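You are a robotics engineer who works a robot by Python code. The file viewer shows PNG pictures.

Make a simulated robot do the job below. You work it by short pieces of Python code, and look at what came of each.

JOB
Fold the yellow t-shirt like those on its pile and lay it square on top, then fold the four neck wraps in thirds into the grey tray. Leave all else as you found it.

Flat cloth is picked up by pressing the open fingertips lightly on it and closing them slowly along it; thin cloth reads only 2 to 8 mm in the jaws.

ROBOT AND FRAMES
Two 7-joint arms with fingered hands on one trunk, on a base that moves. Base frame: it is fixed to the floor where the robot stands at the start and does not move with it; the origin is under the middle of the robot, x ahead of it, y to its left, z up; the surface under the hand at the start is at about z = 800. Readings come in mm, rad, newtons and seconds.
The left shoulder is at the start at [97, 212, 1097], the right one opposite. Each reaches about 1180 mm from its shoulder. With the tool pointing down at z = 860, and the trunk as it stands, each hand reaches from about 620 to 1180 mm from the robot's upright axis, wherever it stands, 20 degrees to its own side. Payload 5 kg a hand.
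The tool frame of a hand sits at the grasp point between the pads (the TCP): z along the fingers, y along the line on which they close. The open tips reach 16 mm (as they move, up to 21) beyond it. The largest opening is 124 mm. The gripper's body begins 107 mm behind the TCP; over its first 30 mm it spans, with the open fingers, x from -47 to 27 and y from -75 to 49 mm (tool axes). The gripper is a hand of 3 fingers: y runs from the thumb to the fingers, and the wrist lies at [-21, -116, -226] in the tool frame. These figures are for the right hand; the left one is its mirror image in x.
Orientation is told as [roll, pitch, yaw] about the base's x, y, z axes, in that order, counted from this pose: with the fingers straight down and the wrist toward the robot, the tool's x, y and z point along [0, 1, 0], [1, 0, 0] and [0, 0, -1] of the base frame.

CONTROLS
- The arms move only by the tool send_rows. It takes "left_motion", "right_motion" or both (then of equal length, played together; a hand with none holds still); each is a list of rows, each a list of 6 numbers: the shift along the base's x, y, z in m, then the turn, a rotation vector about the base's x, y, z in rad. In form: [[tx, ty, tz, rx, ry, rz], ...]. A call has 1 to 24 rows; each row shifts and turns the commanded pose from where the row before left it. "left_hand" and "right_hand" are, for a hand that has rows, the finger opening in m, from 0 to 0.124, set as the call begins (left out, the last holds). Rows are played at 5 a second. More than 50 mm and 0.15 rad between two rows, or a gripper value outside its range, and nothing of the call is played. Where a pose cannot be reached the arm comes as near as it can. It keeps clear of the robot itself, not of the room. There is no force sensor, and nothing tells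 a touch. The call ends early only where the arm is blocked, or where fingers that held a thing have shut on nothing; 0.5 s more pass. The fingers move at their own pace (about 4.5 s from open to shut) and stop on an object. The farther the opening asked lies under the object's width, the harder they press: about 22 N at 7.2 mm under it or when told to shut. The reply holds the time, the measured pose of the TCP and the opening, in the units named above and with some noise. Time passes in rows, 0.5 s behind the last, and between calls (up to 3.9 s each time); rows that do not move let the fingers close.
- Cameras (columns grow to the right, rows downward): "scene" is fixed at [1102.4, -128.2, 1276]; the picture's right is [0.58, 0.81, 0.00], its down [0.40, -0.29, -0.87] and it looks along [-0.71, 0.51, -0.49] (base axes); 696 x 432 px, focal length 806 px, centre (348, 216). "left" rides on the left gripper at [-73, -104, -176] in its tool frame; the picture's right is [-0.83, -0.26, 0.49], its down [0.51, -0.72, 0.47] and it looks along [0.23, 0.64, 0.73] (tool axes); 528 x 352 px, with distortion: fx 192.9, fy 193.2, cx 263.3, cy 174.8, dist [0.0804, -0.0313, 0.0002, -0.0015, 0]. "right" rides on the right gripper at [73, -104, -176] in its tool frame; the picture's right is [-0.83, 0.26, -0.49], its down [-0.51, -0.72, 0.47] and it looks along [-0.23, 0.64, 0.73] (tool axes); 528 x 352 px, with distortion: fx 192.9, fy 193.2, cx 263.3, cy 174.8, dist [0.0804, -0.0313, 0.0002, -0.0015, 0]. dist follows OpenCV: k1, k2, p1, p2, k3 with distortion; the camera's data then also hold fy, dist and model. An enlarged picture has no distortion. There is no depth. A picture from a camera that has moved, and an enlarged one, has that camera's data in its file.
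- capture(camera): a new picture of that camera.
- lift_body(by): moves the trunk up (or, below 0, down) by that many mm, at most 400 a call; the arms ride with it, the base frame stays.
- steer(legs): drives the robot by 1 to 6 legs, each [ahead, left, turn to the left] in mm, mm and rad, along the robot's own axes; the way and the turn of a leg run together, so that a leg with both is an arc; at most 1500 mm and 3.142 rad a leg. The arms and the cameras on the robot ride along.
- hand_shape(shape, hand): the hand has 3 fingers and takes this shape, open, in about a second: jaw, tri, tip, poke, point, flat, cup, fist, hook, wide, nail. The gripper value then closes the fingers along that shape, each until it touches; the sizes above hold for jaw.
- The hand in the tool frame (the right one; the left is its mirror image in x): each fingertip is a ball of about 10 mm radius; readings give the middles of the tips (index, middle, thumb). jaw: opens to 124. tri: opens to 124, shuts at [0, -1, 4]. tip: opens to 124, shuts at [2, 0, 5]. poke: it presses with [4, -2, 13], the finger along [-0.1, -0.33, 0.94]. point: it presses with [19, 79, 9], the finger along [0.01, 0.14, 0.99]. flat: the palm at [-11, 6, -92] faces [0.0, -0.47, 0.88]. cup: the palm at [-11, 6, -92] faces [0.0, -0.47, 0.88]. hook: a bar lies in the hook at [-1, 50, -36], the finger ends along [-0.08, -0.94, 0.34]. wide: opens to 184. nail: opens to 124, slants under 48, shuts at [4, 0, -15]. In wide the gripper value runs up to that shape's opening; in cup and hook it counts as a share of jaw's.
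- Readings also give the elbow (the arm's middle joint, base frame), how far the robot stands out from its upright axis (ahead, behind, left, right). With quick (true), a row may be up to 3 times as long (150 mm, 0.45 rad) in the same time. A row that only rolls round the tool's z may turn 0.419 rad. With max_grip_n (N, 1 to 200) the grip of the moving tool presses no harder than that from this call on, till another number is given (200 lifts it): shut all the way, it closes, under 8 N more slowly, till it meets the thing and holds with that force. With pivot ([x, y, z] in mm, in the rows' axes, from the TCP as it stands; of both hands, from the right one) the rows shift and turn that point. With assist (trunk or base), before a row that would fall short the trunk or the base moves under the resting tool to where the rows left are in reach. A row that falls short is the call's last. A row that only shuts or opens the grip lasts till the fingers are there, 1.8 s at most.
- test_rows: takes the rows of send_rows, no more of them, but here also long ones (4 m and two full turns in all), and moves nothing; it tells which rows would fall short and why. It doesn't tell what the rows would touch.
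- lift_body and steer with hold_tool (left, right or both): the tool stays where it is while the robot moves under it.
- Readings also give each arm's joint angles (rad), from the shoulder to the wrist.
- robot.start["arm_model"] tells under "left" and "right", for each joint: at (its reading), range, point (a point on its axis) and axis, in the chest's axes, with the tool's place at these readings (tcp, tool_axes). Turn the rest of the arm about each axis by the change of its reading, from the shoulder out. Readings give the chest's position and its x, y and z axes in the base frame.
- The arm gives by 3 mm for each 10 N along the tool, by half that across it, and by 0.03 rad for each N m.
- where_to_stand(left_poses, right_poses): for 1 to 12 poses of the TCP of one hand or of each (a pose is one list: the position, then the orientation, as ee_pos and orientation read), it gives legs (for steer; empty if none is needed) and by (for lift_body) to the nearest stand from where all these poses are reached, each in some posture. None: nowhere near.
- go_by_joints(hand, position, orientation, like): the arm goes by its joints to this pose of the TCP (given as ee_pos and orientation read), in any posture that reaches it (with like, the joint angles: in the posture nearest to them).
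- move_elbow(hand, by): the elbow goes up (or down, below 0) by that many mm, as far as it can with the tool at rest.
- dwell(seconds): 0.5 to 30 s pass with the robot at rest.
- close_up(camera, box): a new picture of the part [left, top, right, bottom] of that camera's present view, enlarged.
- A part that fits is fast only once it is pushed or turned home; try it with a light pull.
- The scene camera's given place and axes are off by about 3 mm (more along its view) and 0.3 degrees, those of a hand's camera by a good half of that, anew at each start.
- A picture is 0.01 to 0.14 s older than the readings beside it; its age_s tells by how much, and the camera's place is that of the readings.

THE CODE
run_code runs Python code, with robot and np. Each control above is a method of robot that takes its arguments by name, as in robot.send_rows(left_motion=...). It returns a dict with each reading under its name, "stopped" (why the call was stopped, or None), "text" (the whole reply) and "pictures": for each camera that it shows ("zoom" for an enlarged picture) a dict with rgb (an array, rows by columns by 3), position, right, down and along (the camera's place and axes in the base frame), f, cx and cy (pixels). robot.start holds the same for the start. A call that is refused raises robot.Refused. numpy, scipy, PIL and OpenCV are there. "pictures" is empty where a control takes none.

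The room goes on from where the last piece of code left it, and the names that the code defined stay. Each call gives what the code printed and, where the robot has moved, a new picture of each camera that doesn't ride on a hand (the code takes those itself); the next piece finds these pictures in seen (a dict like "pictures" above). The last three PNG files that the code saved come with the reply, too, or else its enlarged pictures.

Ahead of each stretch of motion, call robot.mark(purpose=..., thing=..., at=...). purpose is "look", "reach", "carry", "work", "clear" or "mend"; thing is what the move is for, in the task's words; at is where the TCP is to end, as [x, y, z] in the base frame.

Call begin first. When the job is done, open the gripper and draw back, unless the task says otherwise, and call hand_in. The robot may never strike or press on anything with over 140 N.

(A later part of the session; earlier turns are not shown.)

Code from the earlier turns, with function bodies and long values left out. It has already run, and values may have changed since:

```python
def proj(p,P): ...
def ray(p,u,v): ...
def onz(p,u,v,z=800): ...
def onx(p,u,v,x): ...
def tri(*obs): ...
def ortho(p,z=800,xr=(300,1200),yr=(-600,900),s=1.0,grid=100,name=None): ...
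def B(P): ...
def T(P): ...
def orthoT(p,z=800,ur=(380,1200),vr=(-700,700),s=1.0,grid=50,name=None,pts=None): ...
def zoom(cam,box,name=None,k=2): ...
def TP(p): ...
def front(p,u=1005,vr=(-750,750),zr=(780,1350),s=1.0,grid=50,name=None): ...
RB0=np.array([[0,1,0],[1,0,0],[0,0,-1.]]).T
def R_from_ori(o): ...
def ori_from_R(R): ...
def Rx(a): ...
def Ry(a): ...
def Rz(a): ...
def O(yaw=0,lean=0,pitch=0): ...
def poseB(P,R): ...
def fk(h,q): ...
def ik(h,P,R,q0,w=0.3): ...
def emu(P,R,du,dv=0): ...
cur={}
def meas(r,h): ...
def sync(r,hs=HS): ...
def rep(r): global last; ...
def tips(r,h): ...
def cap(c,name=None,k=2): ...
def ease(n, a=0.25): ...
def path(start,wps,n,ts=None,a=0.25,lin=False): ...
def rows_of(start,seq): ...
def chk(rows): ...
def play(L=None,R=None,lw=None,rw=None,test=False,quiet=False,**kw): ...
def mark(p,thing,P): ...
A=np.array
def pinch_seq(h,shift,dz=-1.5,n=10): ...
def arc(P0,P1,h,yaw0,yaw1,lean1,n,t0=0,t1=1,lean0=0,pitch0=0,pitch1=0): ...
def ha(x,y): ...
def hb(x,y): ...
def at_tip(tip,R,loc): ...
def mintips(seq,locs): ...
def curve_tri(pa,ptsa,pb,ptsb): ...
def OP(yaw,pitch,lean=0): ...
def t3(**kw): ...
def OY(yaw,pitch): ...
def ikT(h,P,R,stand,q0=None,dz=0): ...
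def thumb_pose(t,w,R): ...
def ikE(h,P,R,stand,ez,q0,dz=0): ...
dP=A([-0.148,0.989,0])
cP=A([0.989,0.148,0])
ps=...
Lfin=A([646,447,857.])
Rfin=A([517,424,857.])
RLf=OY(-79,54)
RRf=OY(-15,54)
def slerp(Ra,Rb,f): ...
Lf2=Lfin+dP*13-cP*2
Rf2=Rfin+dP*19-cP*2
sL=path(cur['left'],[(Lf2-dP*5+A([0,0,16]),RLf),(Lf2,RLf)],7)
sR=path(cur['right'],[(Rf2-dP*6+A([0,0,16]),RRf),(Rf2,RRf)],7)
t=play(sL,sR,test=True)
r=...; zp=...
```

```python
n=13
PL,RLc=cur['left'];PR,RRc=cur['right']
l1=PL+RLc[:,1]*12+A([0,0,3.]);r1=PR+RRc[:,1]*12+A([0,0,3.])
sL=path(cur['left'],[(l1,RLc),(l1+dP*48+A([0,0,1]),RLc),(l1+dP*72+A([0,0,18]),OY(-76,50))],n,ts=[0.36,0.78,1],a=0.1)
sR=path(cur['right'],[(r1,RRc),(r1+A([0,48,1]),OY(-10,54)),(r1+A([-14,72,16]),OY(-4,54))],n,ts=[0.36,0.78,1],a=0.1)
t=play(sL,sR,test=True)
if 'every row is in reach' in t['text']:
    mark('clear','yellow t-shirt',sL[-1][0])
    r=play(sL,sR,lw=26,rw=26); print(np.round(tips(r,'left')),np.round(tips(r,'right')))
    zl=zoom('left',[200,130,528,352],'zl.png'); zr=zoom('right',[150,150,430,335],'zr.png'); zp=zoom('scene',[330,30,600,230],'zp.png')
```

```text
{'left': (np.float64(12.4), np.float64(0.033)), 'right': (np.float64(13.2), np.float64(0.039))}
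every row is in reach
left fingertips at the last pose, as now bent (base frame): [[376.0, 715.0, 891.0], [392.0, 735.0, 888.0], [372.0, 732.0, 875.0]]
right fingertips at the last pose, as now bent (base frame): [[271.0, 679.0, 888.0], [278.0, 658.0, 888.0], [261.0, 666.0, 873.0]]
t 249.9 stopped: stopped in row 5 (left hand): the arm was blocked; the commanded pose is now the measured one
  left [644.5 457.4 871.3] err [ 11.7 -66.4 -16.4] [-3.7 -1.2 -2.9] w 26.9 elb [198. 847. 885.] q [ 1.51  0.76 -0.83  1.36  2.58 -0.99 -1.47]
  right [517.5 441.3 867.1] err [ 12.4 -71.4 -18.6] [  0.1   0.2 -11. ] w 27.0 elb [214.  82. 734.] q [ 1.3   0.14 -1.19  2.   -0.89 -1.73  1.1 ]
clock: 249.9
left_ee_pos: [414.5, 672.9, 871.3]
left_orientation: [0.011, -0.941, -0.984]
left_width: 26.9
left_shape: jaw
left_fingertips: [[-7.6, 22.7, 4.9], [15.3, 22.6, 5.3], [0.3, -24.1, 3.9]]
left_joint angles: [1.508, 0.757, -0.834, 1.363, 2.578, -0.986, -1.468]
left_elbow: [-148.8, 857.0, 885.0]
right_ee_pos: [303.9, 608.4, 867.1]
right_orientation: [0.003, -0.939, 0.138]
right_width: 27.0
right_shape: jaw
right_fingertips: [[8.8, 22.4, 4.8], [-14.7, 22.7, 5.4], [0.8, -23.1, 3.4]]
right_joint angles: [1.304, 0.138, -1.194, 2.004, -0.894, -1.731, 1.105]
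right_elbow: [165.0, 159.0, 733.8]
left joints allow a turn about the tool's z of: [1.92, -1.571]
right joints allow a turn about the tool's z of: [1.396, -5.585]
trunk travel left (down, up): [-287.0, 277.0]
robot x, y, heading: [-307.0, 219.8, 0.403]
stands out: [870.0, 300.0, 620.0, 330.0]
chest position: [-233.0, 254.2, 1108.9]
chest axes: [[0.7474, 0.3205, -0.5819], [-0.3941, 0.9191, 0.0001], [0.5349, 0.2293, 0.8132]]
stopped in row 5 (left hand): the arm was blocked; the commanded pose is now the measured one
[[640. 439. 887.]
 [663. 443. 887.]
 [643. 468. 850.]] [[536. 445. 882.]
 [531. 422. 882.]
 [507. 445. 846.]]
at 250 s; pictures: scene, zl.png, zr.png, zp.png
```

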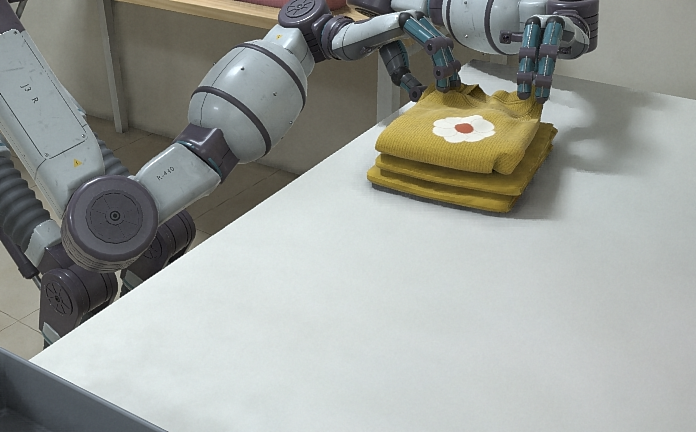

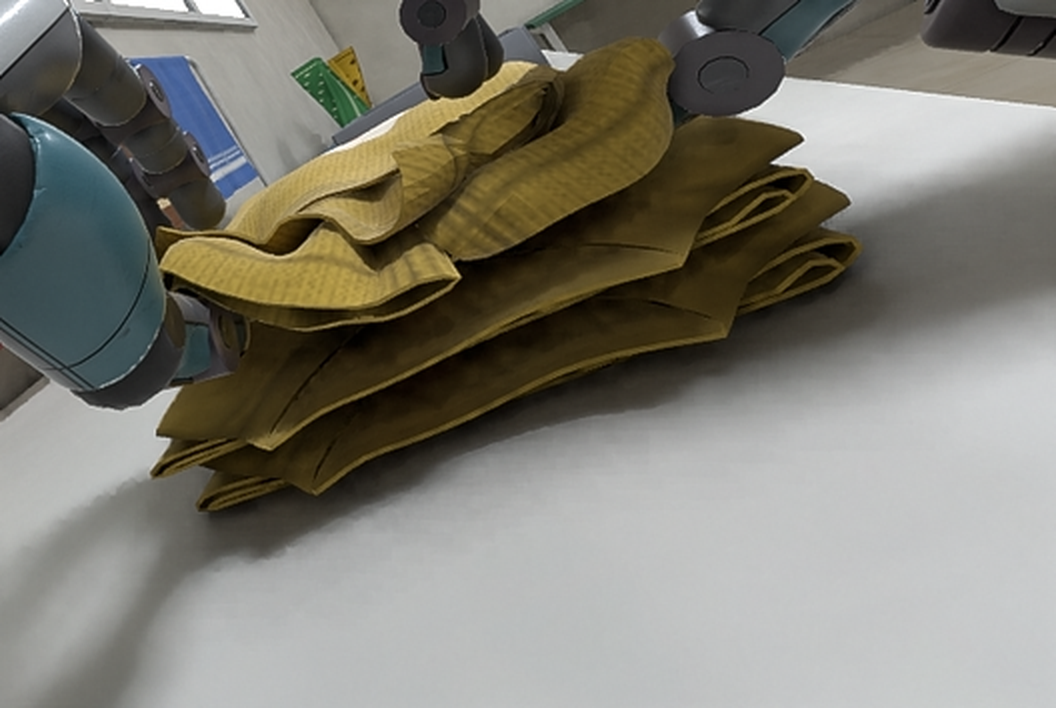

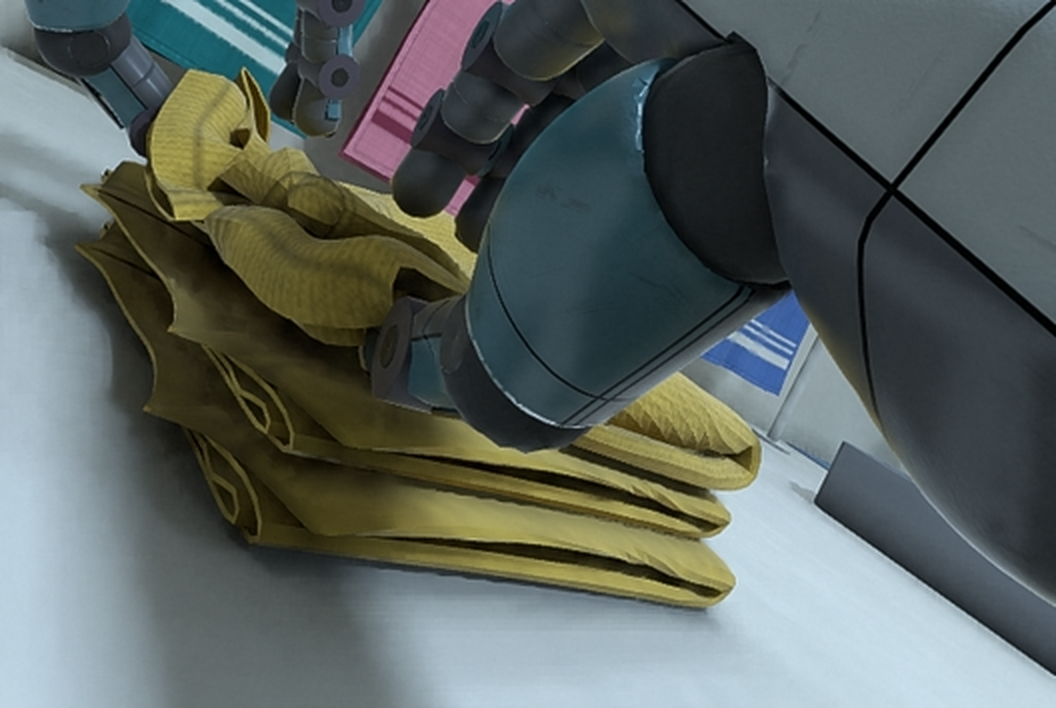

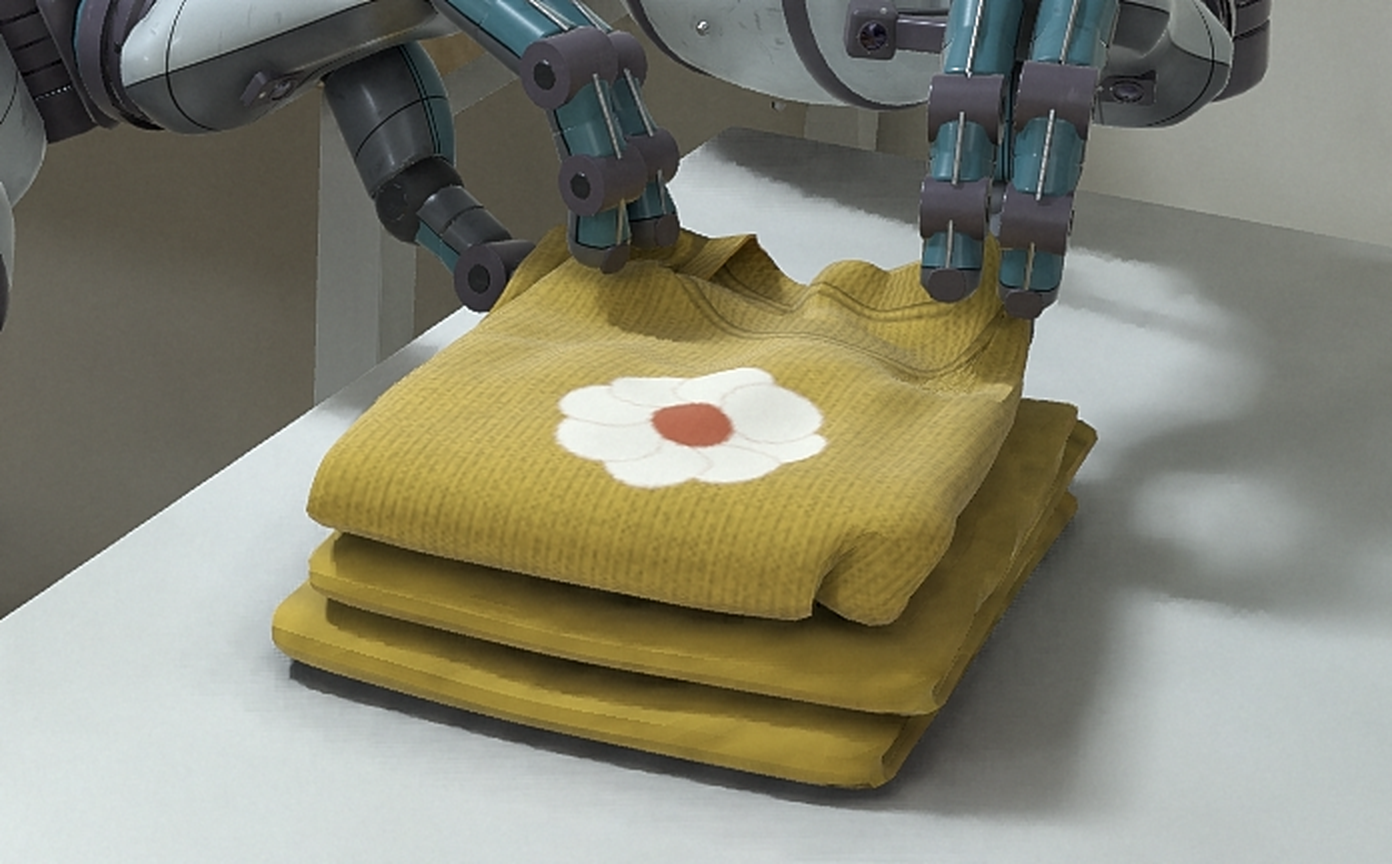

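```python
n=10
sL=path(cur['left'],[thumb_pose((640,490,852),27,OY(-76,49)),thumb_pose((636,517,853),27,OY(-72,44)),thumb_pose((630,545,878),27,OY(-66,38))],n,a=0.15)
sR=path(cur['right'],[thumb_pose((507,468,851),27,OY(-12,54)),thumb_pose((504,496,852),27,OY(-8,54)),thumb_pose((490,520,872),27,OY(-2,54))],n,a=0.15)
t=play(sL,sR,test=True)
if 'every row is in reach' in t['text']:
    mark('clear','yellow t-shirt',sL[-1][0])
    r=play(sL,sR); print(np.round(tips(r,'left')),np.round(tips(r,'right')))
    zl=zoom('left',[200,130,528,352],'zl.png'); zr=zoom('right',[150,150,430,335],'zr.png'); zp=zoom('scene',[330,30,600,230],'zp.png')
```

```text
{'left': (np.float64(11.0), np.float64(0.04)), 'right': (np.float64(10.9), np.float64(0.03))}
every row is in reach
left fingertips at the last pose, as now bent (base frame): [[390.0, 716.0, 905.0], [405.0, 734.0, 904.0], [368.0, 748.0, 876.0]]
right fingertips at the last pose, as now bent (base frame): [[272.0, 688.0, 907.0], [281.0, 666.0, 907.0], [249.0, 670.0, 870.0]]
t 252.4 stopped: None
  left [636.9 530.2 895.2] err [-0.   0.7  0.8] [ 0.   0.1 -0.2] w 26.9 elb [156. 916. 952.] q [ 1.6   0.97 -0.92  1.57  2.29 -0.79 -1.08]
  right [501.3 519.1 892.3] err [-0.5 -0.5 -0.2] [-0.2 -0.2 -0.2] w 28.7 elb [228. 105. 747.] q [ 1.34  0.09 -1.23  2.02 -0.79 -1.61  1.08]
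[[638. 508. 905.]
 [659. 517. 905.]
 [630. 545. 877.]] [[519. 527. 908.]
 [518. 504. 908.]
 [490. 520. 872.]]
at 252 s; pictures: scene, zl.png, zr.png, zp.png
```

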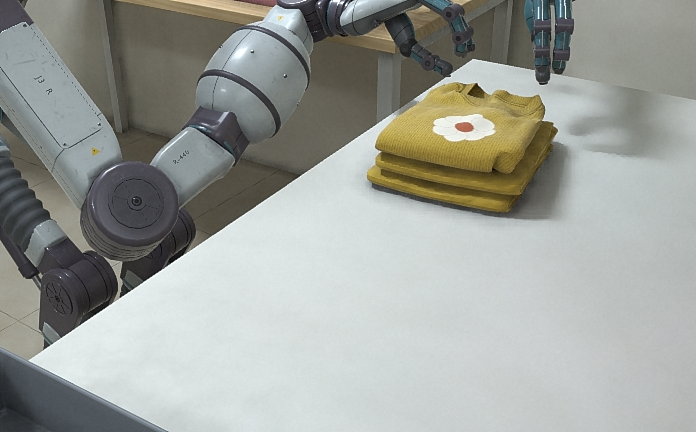

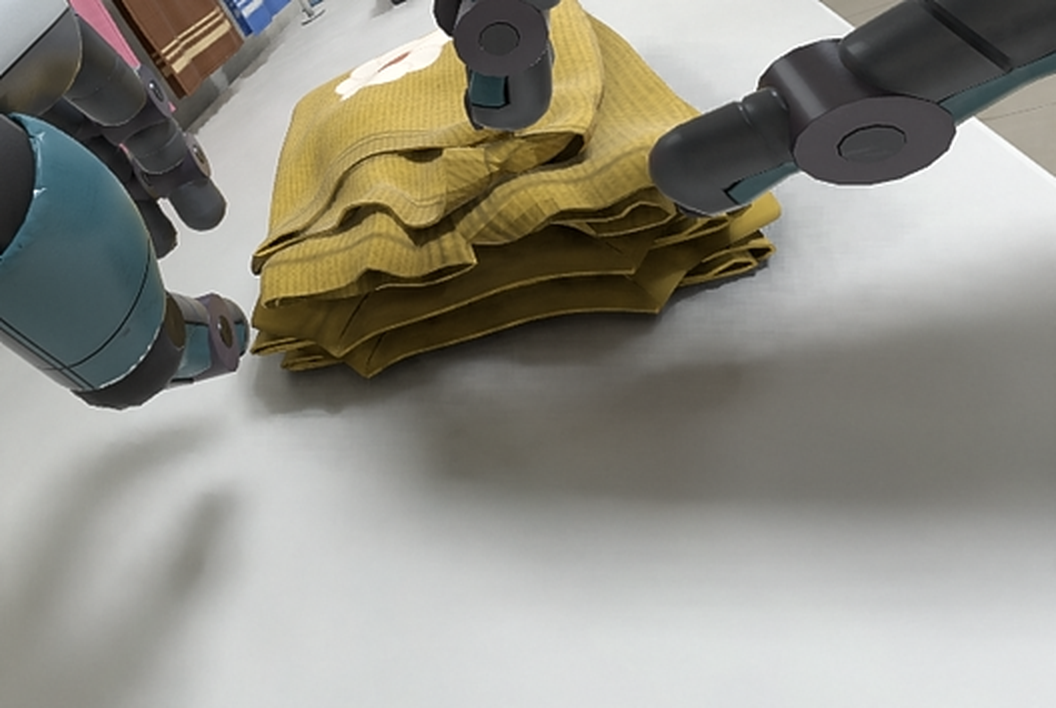

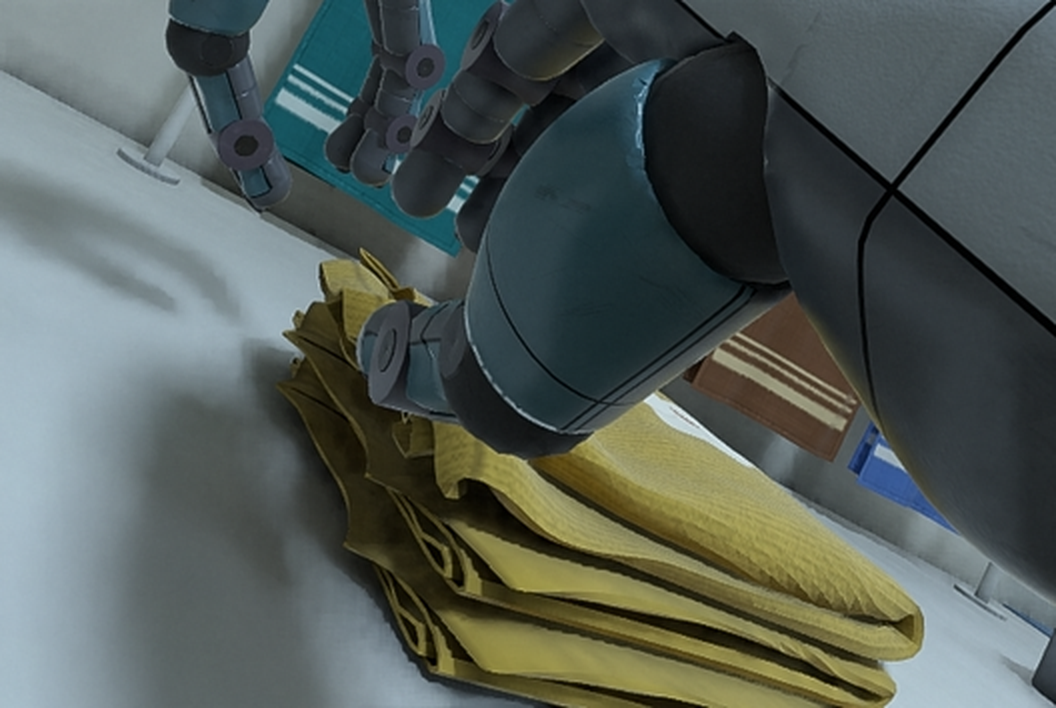

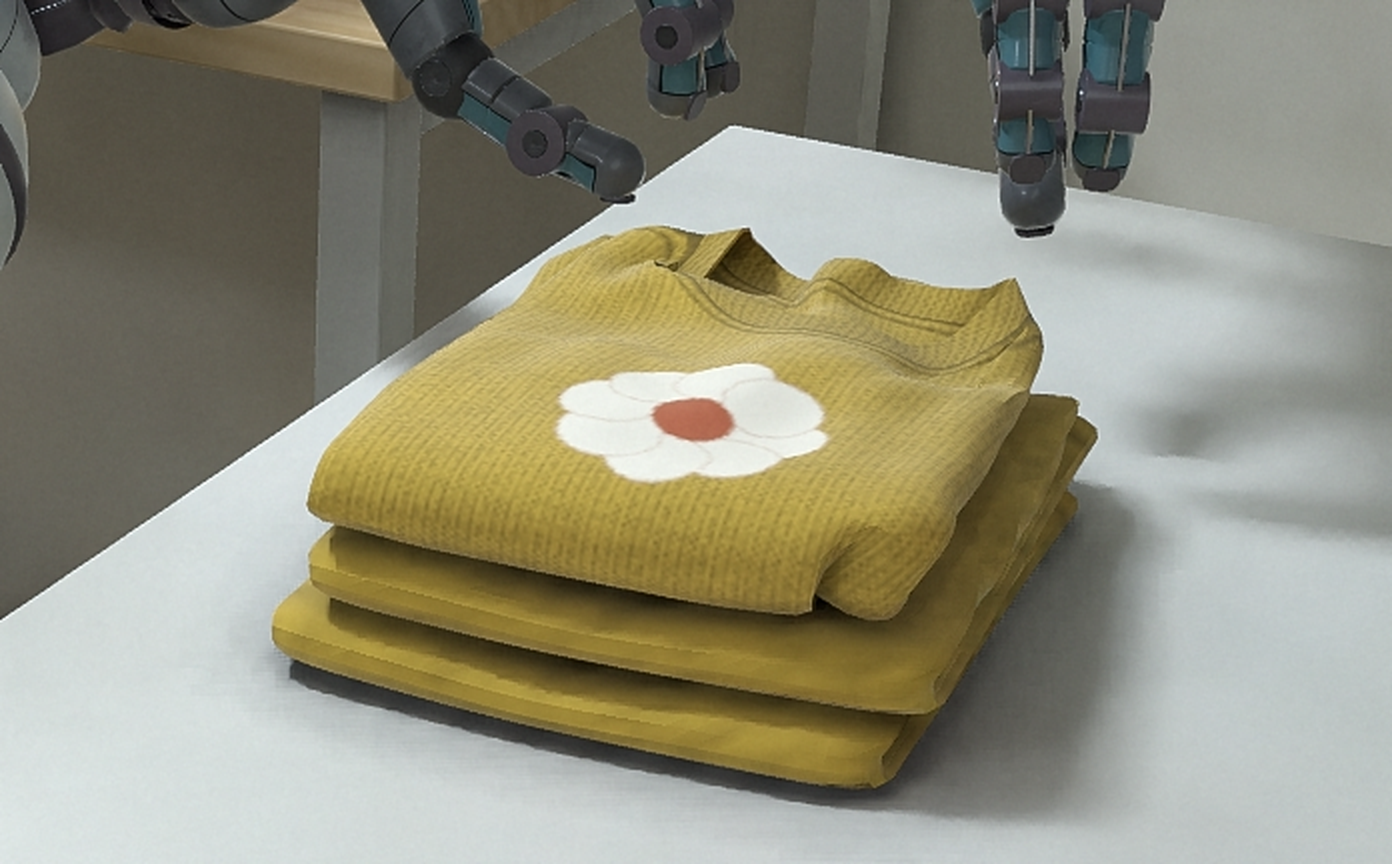

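```python
zl2=zoom('left',[265,100,455,260],'zl2.png')
print('print',t3(zp=(693,418),zl=(385,62)))
print('left HPS',t3(zp=(1015,279),zl=(252,272)),t3(zp=(1015,279),zr=(361,249)))
print('near fold',t3(zp=(308,497),zr=(922,622)))
print('collar peak',t3(zp=(750,229),zl=(444,148)))
```

```text
print (array([609., 320., 876.]), [2.9, 2.9])
left HPS (array([640., 501., 866.]), [1.2, 1.2]) (array([640., 498., 868.]), [0.7, 0.7])
near fold (array([521., 249., 859.]), [2.3, 2.3])
collar peak (array([558., 470., 877.]), [0.2, 0.2])
at 252 s; pictures: zl2.png
```

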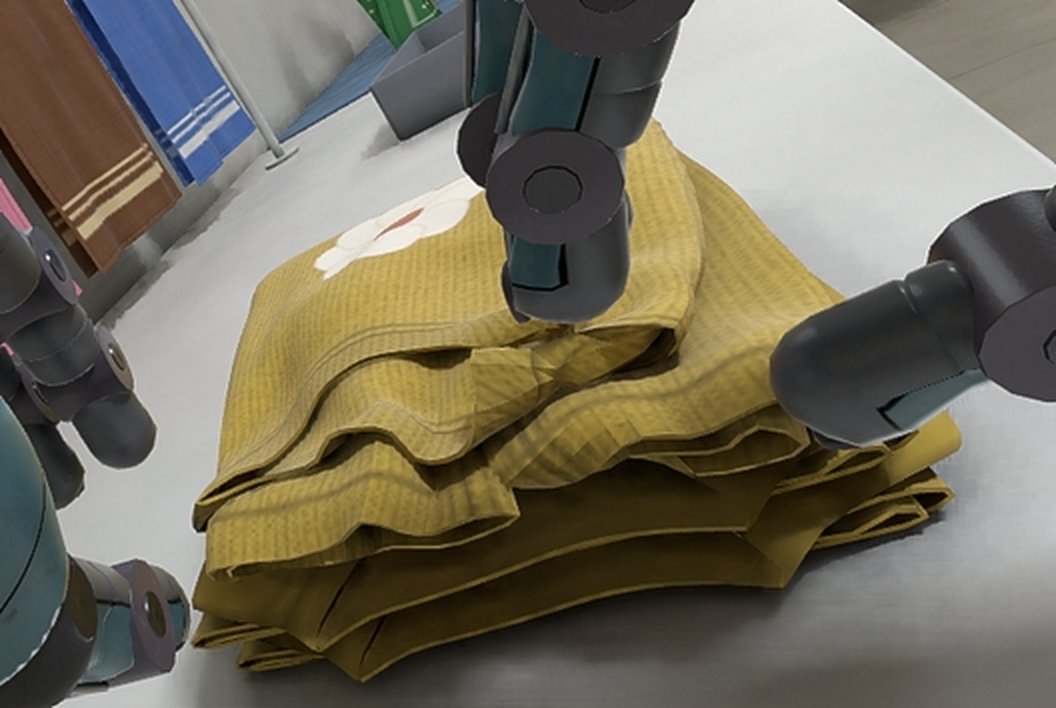

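```python
def palm_pose(h,p,R): return (A(p,float)-R@A([-11 if h=='right' else 11,6,-92.]),R)
RpR=OY(10,31);RpL=OY(-15,31)
hovR=palm_pose('right',(535,288,985),RpR);hovL=palm_pose('left',(515,478,985),RpL)
print(np.round(hovR[0]),np.round(hovL[0]))
n=12
sR=path(cur['right'],[(A([505,470,918.]),OY(2,48)),hovR],n)
sL=path(cur['left'],[(A([625,525,915.]),OY(-55,36)),hovL],n,ts=[0.35,1])
t=play(sL,sR,test=True)
if 'every row is in reach' in t['text']:
    mark('reach','yellow t-shirt: pat it flat',hovR[0])
    r=play(sL,sR)
    r=robot.hand_shape(shape='flat',hand='right'); r=robot.hand_shape(shape='flat',hand='left'); rep(r)
    print(r['left_fingertips'],r['right_fingertips']);print(np.round(tips(r,'left')),np.round(tips(r,'right')))
    pl=cap('left','l.png'); pr=cap('right','r.png'); zp=zoom('scene',[300,0,630,230],'zp.png')
```

```text
[575. 306. 903.] [553. 456. 903.]
{'left': (np.float64(19.9), np.float64(0.11)), 'right': (np.float64(25.1), np.float64(0.051))}
every row is in reach
left fingertips at the last pose, as now bent (base frame): [[354.0, 632.0, 911.0], [350.0, 654.0, 910.0], [313.0, 634.0, 887.0]]
right fingertips at the last pose, as now bent (base frame): [[424.0, 525.0, 909.0], [436.0, 506.0, 909.0], [393.0, 496.0, 887.0]]
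t 255.4 stopped: None
  left [552.7 456.8 902.7] err [-0.2  0.4 -0.4] [-0.1  0.  -0.2] w 26.9 elb [150. 919. 950.] q [ 1.6   0.98 -1.04  2.27  0.36 -1.07  1.07]
  right [574.7 305.6 902.4] err [ 0.  -0.5 -0.7] [-0.1 -0.1 -0.1] w 28.7 elb [215. -96. 799.] q [ 1.37  0.51 -0.77  2.19  0.12 -1.41  0.82]
t 257.2 stopped: None
  left [552.8 456.8 902.7] err [-0.1  0.4 -0.4] [ 0.   0.1 -0.1] w 119.0 elb [150. 919. 951.] q [ 1.6   0.98 -1.04  2.27  0.36 -1.07  1.07]
  right [574.7 305.8 902.4] err [-0.  -0.4 -0.7] [-0.1 -0.2 -0.1] w 119.0 elb [215. -96. 799.] q [ 1.37  0.51 -0.77  2.19  0.12 -1.41  0.82]
[[-15.0, 117.3, -27.4], [14.7, 124.2, -17.1], [-55.6, 66.5, -56.1]] [[15.9, 118.1, -29.5], [-14.8, 130.6, -23.3], [51.4, 68.9, -58.4]]
[[633. 420. 986.]
 [651. 446. 981.]
 [566. 396. 985.]] [[656. 336. 989.]
 [675. 309. 990.]
 [594. 362. 988.]]
at 257 s; pictures: scene, l.png, r.png, zp.png
```

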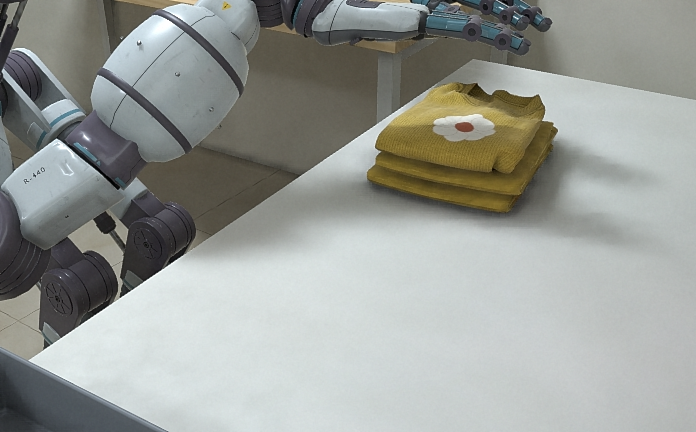

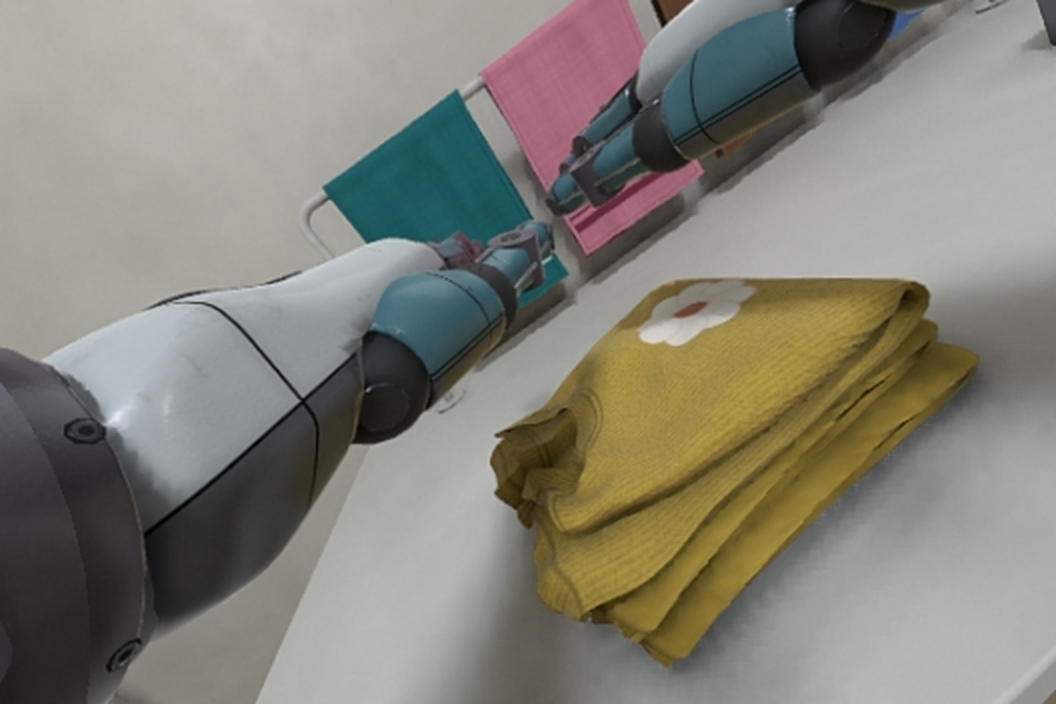

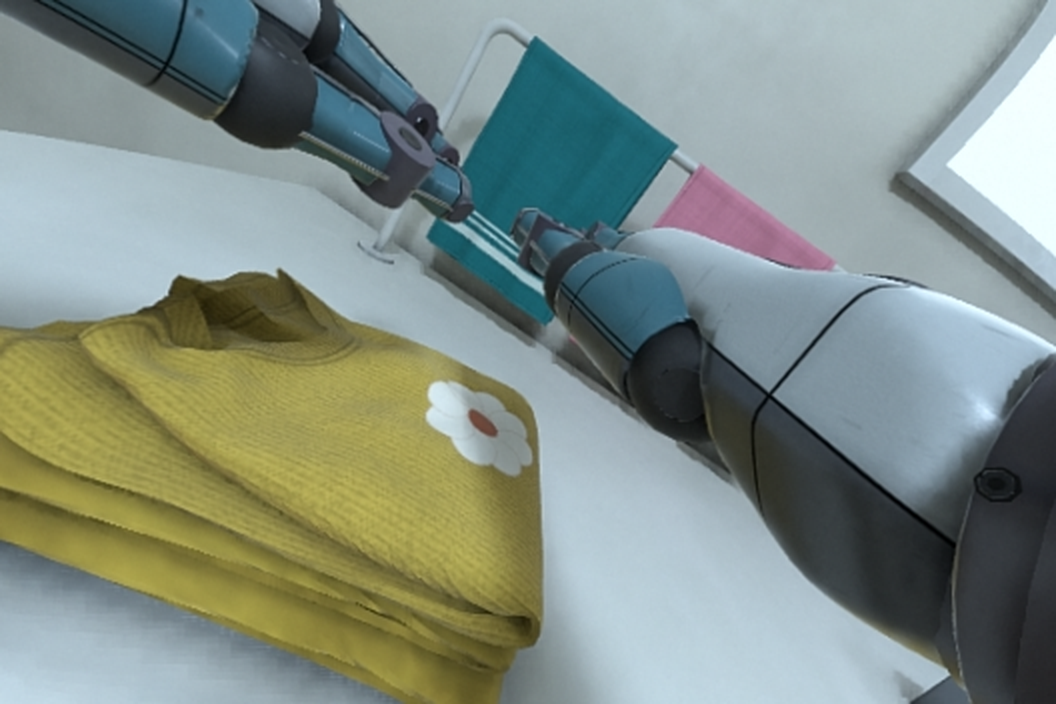

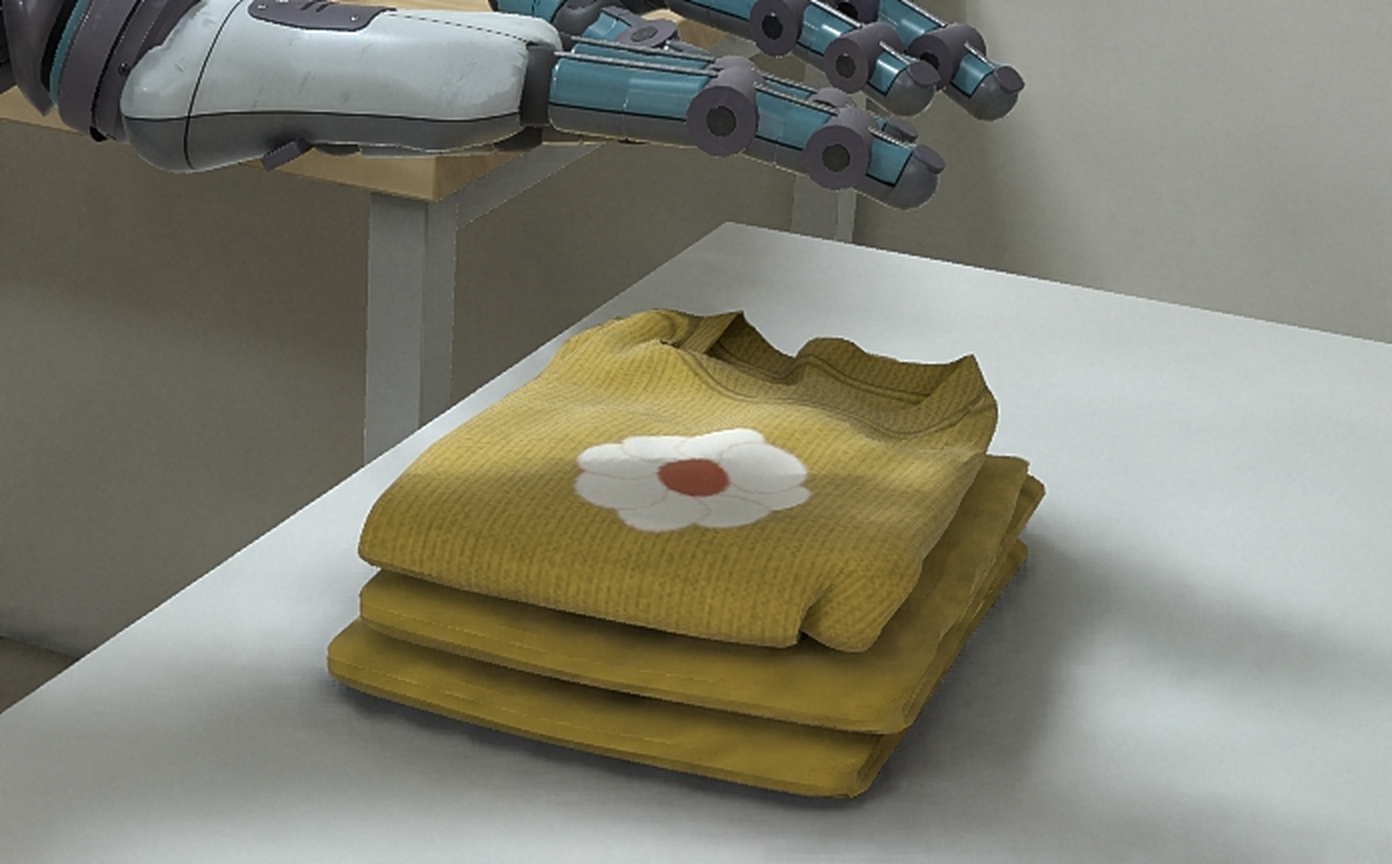

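```python
mark('work','yellow t-shirt: pat it flat',palm_pose('right',(535,288,858),OY(10,32.5))[0])
r=robot.move_elbow(hand='left',by=80); rep(r)
n=8
sR=path(cur['right'],[palm_pose('right',(535,288,858),OY(10,32.5))],n,a=0.35)
sL=path(cur['left'],[palm_pose('left',(520,484,858),OY(-12,34))],n,a=0.35)
t=play(sL,sR,test=True)
if 'every row is in reach' in t['text']:
    r=play(sL,sR);print(np.round(tips(r,'left')),np.round(tips(r,'right')))
    zp=zoom('scene',[300,0,630,230],'zp.png')
```

```text
t 258.7 stopped: None
  left [553.2 456.7 902.6] err [ 0.3  0.3 -0.5] [ 0.1  0.1 -0.1] w 0.0 elb [ 162.  934. 1028.] q [ 1.91  1.04 -1.4   2.27  0.33 -1.01  1.27]
  right [574.6 305.9 902.2] err [-0.1 -0.3 -0.9] [-0.1 -0.2 -0.1] w 119.0 elb [215. -96. 799.] q [ 1.37  0.51 -0.78  2.19  0.12 -1.41  0.82]
{'left': (np.float64(21.0), np.float64(0.012)), 'right': (np.float64(21.1), np.float64(0.004))}
every row is in reach
left fingertips at the last pose, as now bent (base frame): [[421.0, 647.0, 870.0], [429.0, 680.0, 871.0], [372.0, 601.0, 865.0]]
right fingertips at the last pose, as now bent (base frame): [[472.0, 566.0, 865.0], [501.0, 548.0, 867.0], [406.0, 566.0, 862.0]]
t 260.8 stopped: None
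  left [562.7 463.2 780.2] err [-0.5 -0.4  1.8] [-0.2  0.2 -0.3] w 0.0 elb [153. 923. 963.] q [ 1.69  1.   -1.46  2.18 -0.06 -0.96  1.47]
  right [576.1 306.9 779.4] err [-0.7  0.4  2.2] [ 0.1  0.3 -0.2] w 119.0 elb [ 152. -107.  752.] q [ 1.19  0.54 -0.84  2.11 -0.08 -1.19  0.91]
[[639. 430. 871.]
 [659. 458. 872.]
 [578. 409. 868.]] [[656. 337. 867.]
 [675. 309. 869.]
 [595. 361. 866.]]
at 261 s; pictures: scene, zp.png
```

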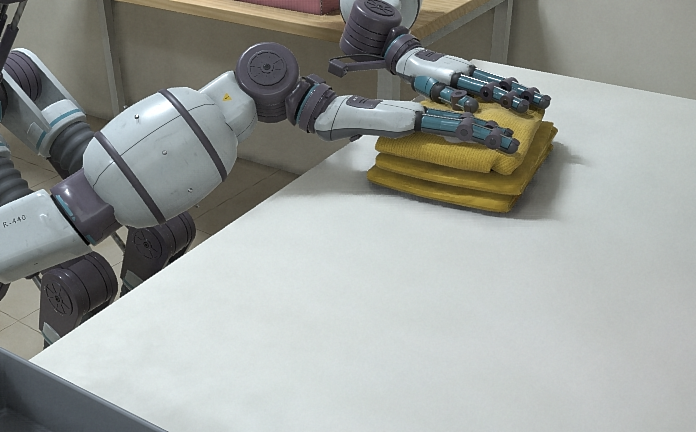

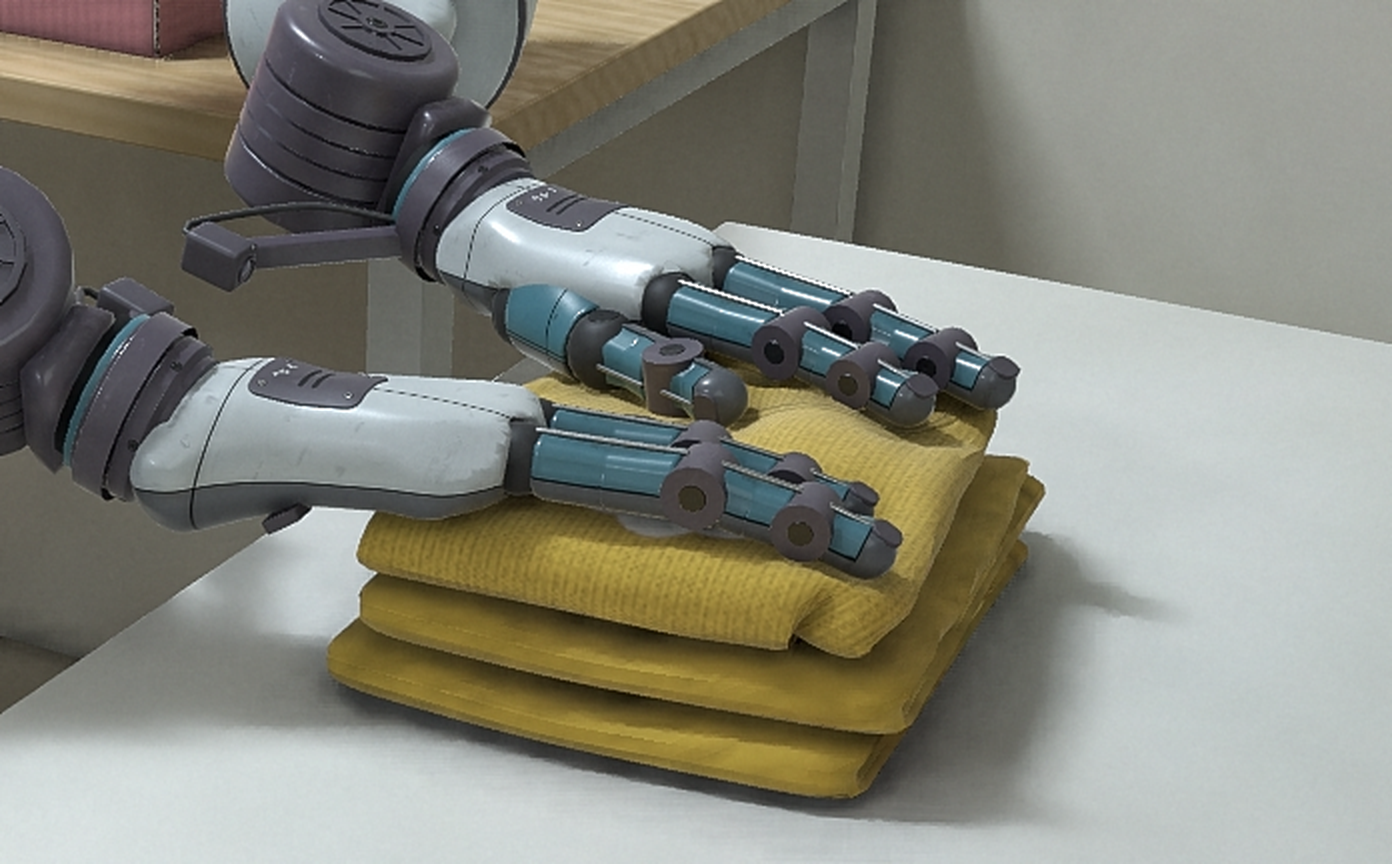

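```python
def OW(h,pitch,lean=12,yaw=0):
    s=1 if h=='left' else -1
    return Ry(-pitch)@Rx(-s*lean)@Rz(-s*yaw)@RB0
n=17
gL=(A([785,494,1235.]),OW('left',20));gR=(A([785,318,1235.]),OW('right',20))
sL=path(cur['left'],[(cur['left'][0]+A([3,0,70]),cur['left'][1]),(A([640,478,1050.]),OW('left',26,7,5)),gL],n)
sR=path(cur['right'],[(cur['right'][0]+A([3,0,70]),cur['right'][1]),(A([648,312,1050.]),OW('right',26,7,4)),gR],n)
t=play(sL,sR,test=True)
if 'every row is in reach' in t['text']:
    mark('reach','teal neck wrap',gL[0]+A([130,0,0]))
    r=play(sL,sR)
    pl=cap('left','l.png'); pr=cap('right','r.png'); zp=zoom('scene',[330,30,600,230],'zp.png')
```

```text
{'left': (np.float64(38.5), np.float64(0.029)), 'right': (np.float64(37.8), np.float64(0.026))}
every row is in reach
left fingertips at the last pose, as now bent (base frame): [[627.0, 792.0, 1306.0], [629.0, 825.0, 1299.0], [584.0, 744.0, 1322.0]]
right fingertips at the last pose, as now bent (base frame): [[688.0, 647.0, 1305.0], [713.0, 626.0, 1298.0], [622.0, 650.0, 1321.0]]
t 264.8 stopped: None
  left [ 785.2  494.  1234.7] err [ 0.2 -0.  -0.3] [-0.1 -0.1 -0.1] w 0.0 elb [ 292.  800. 1189.] q [ 2.39  0.65 -1.22  1.35  1.13 -1.16  0.76]
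  right [ 784.6  318.1 1234.2] err [-0.4  0.1 -0.8] [-0.1  0.5  0.2] w 119.0 elb [ 378.   56. 1071.] q [ 2.07  0.16 -0.56  1.3   0.51 -1.54  0.61]
at 265 s; pictures: scene, l.png, r.png, zp.png
```

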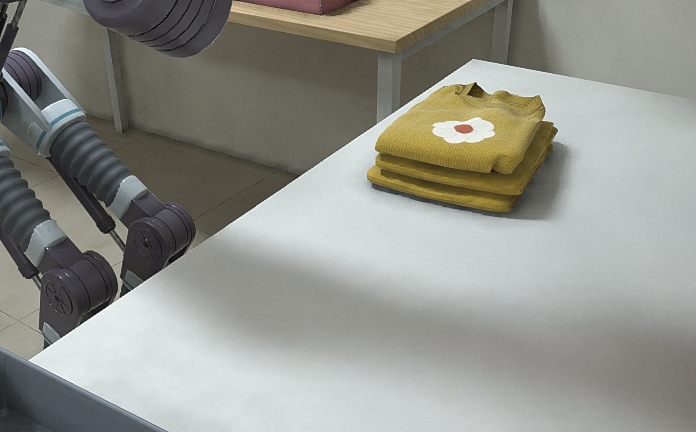

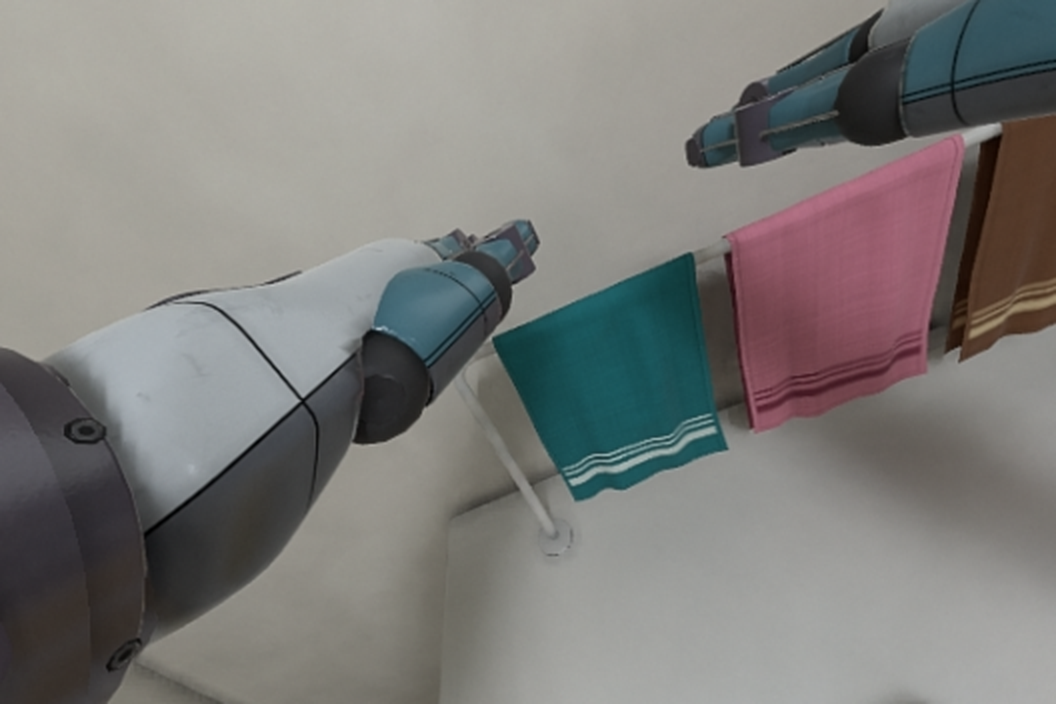

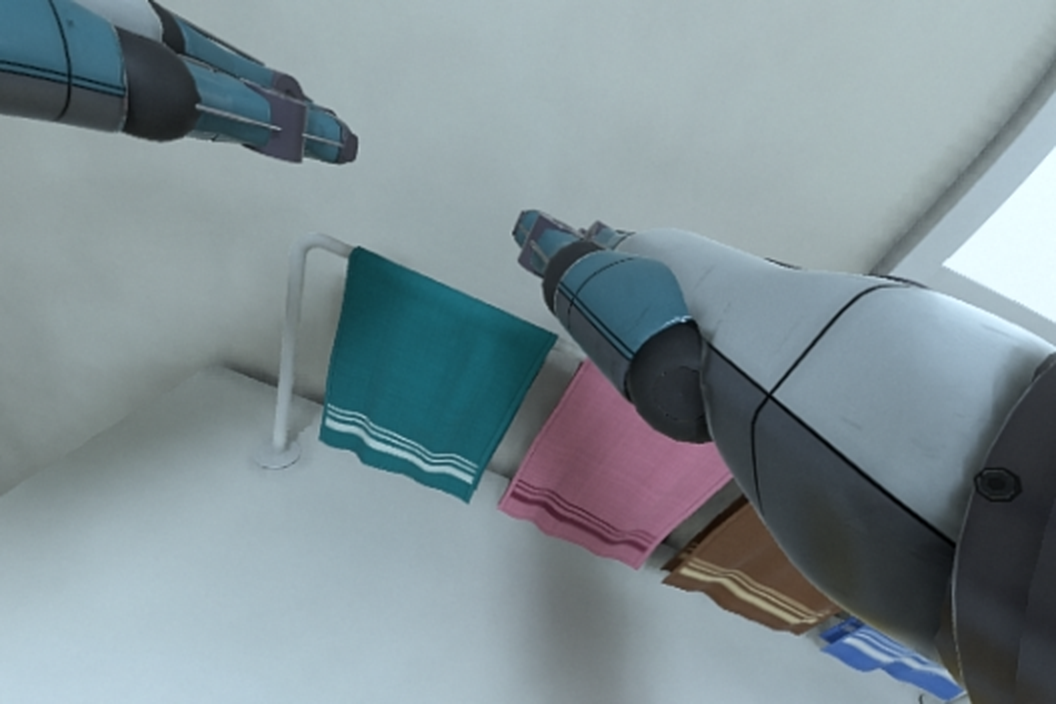

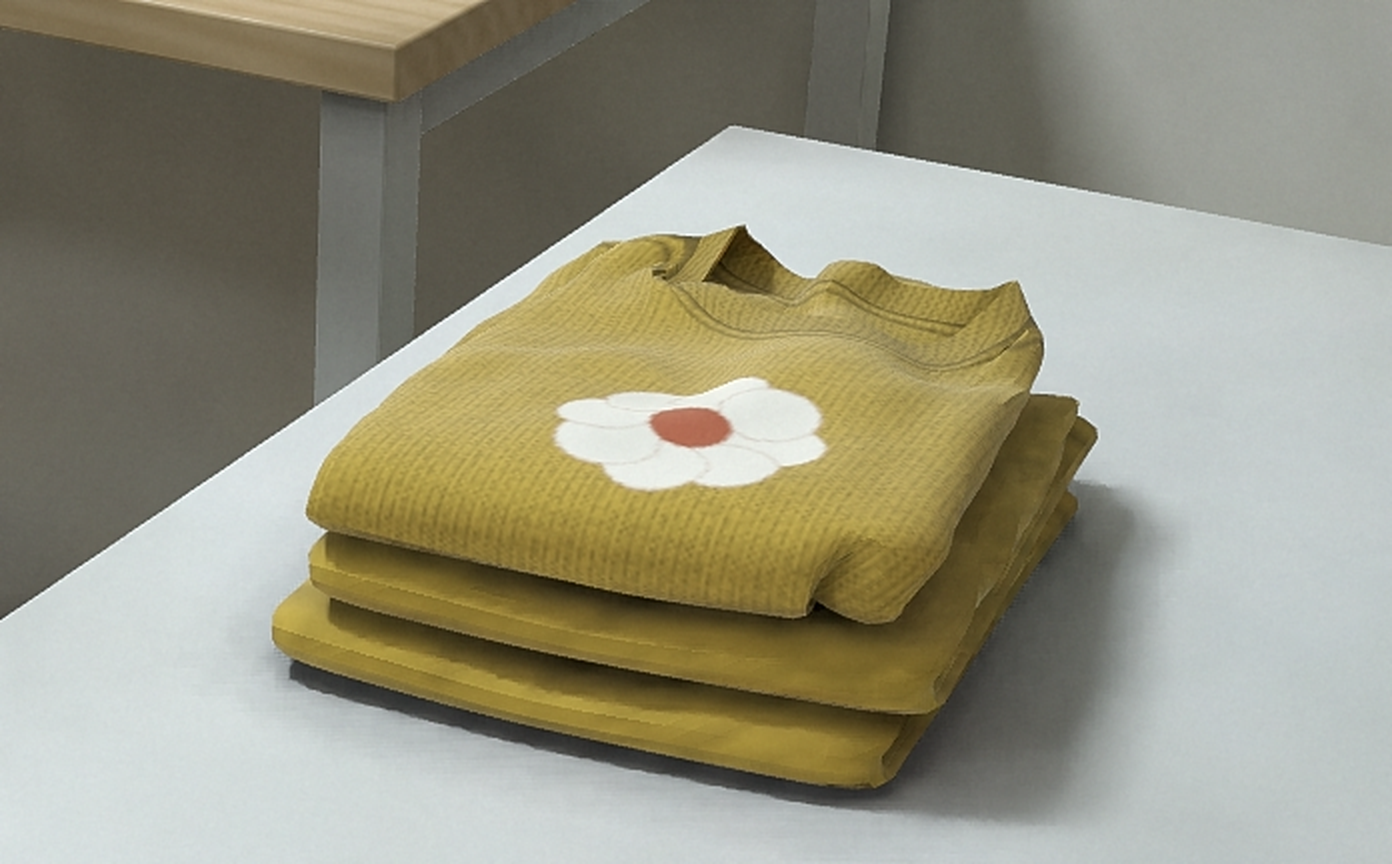

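```python
plA,prA=pl,pr
zlA=zoom('left',[220,100,400,270]); zrA=zoom('right',[130,100,310,270])
r=robot.hand_shape(shape='jaw',hand='right'); r=robot.hand_shape(shape='jaw',hand='left')
r=robot.steer(legs=[[135,0,0]]); sync(r); rep(r); rb=r['robot x, y, heading']; print(np.round(T([rb[0],rb[1],0])),np.degrees(rb[2])-23,r['stands out'])
pl=cap('left','l.png'); pr=cap('right','r.png')
```

```text
t 268.5 stopped: None
  left [ 920.9  493.3 1235.2] err [0. 0. 0.] [0. 0. 0.] w 118.3 elb [ 428.  799. 1189.] q [ 2.39  0.65 -1.22  1.35  1.14 -1.16  0.75]
  right [ 920.4  316.9 1234. ] err [0. 0. 0.] [0. 0. 0.] w 122.1 elb [ 512.   55. 1070.] q [ 2.07  0.17 -0.56  1.31  0.51 -1.54  0.61]
[-62. 325.   0.] -0.1389839742801513 [1070.0, 300.0, 570.0, 360.0]
at 268 s; pictures: scene, l.png, r.png
```

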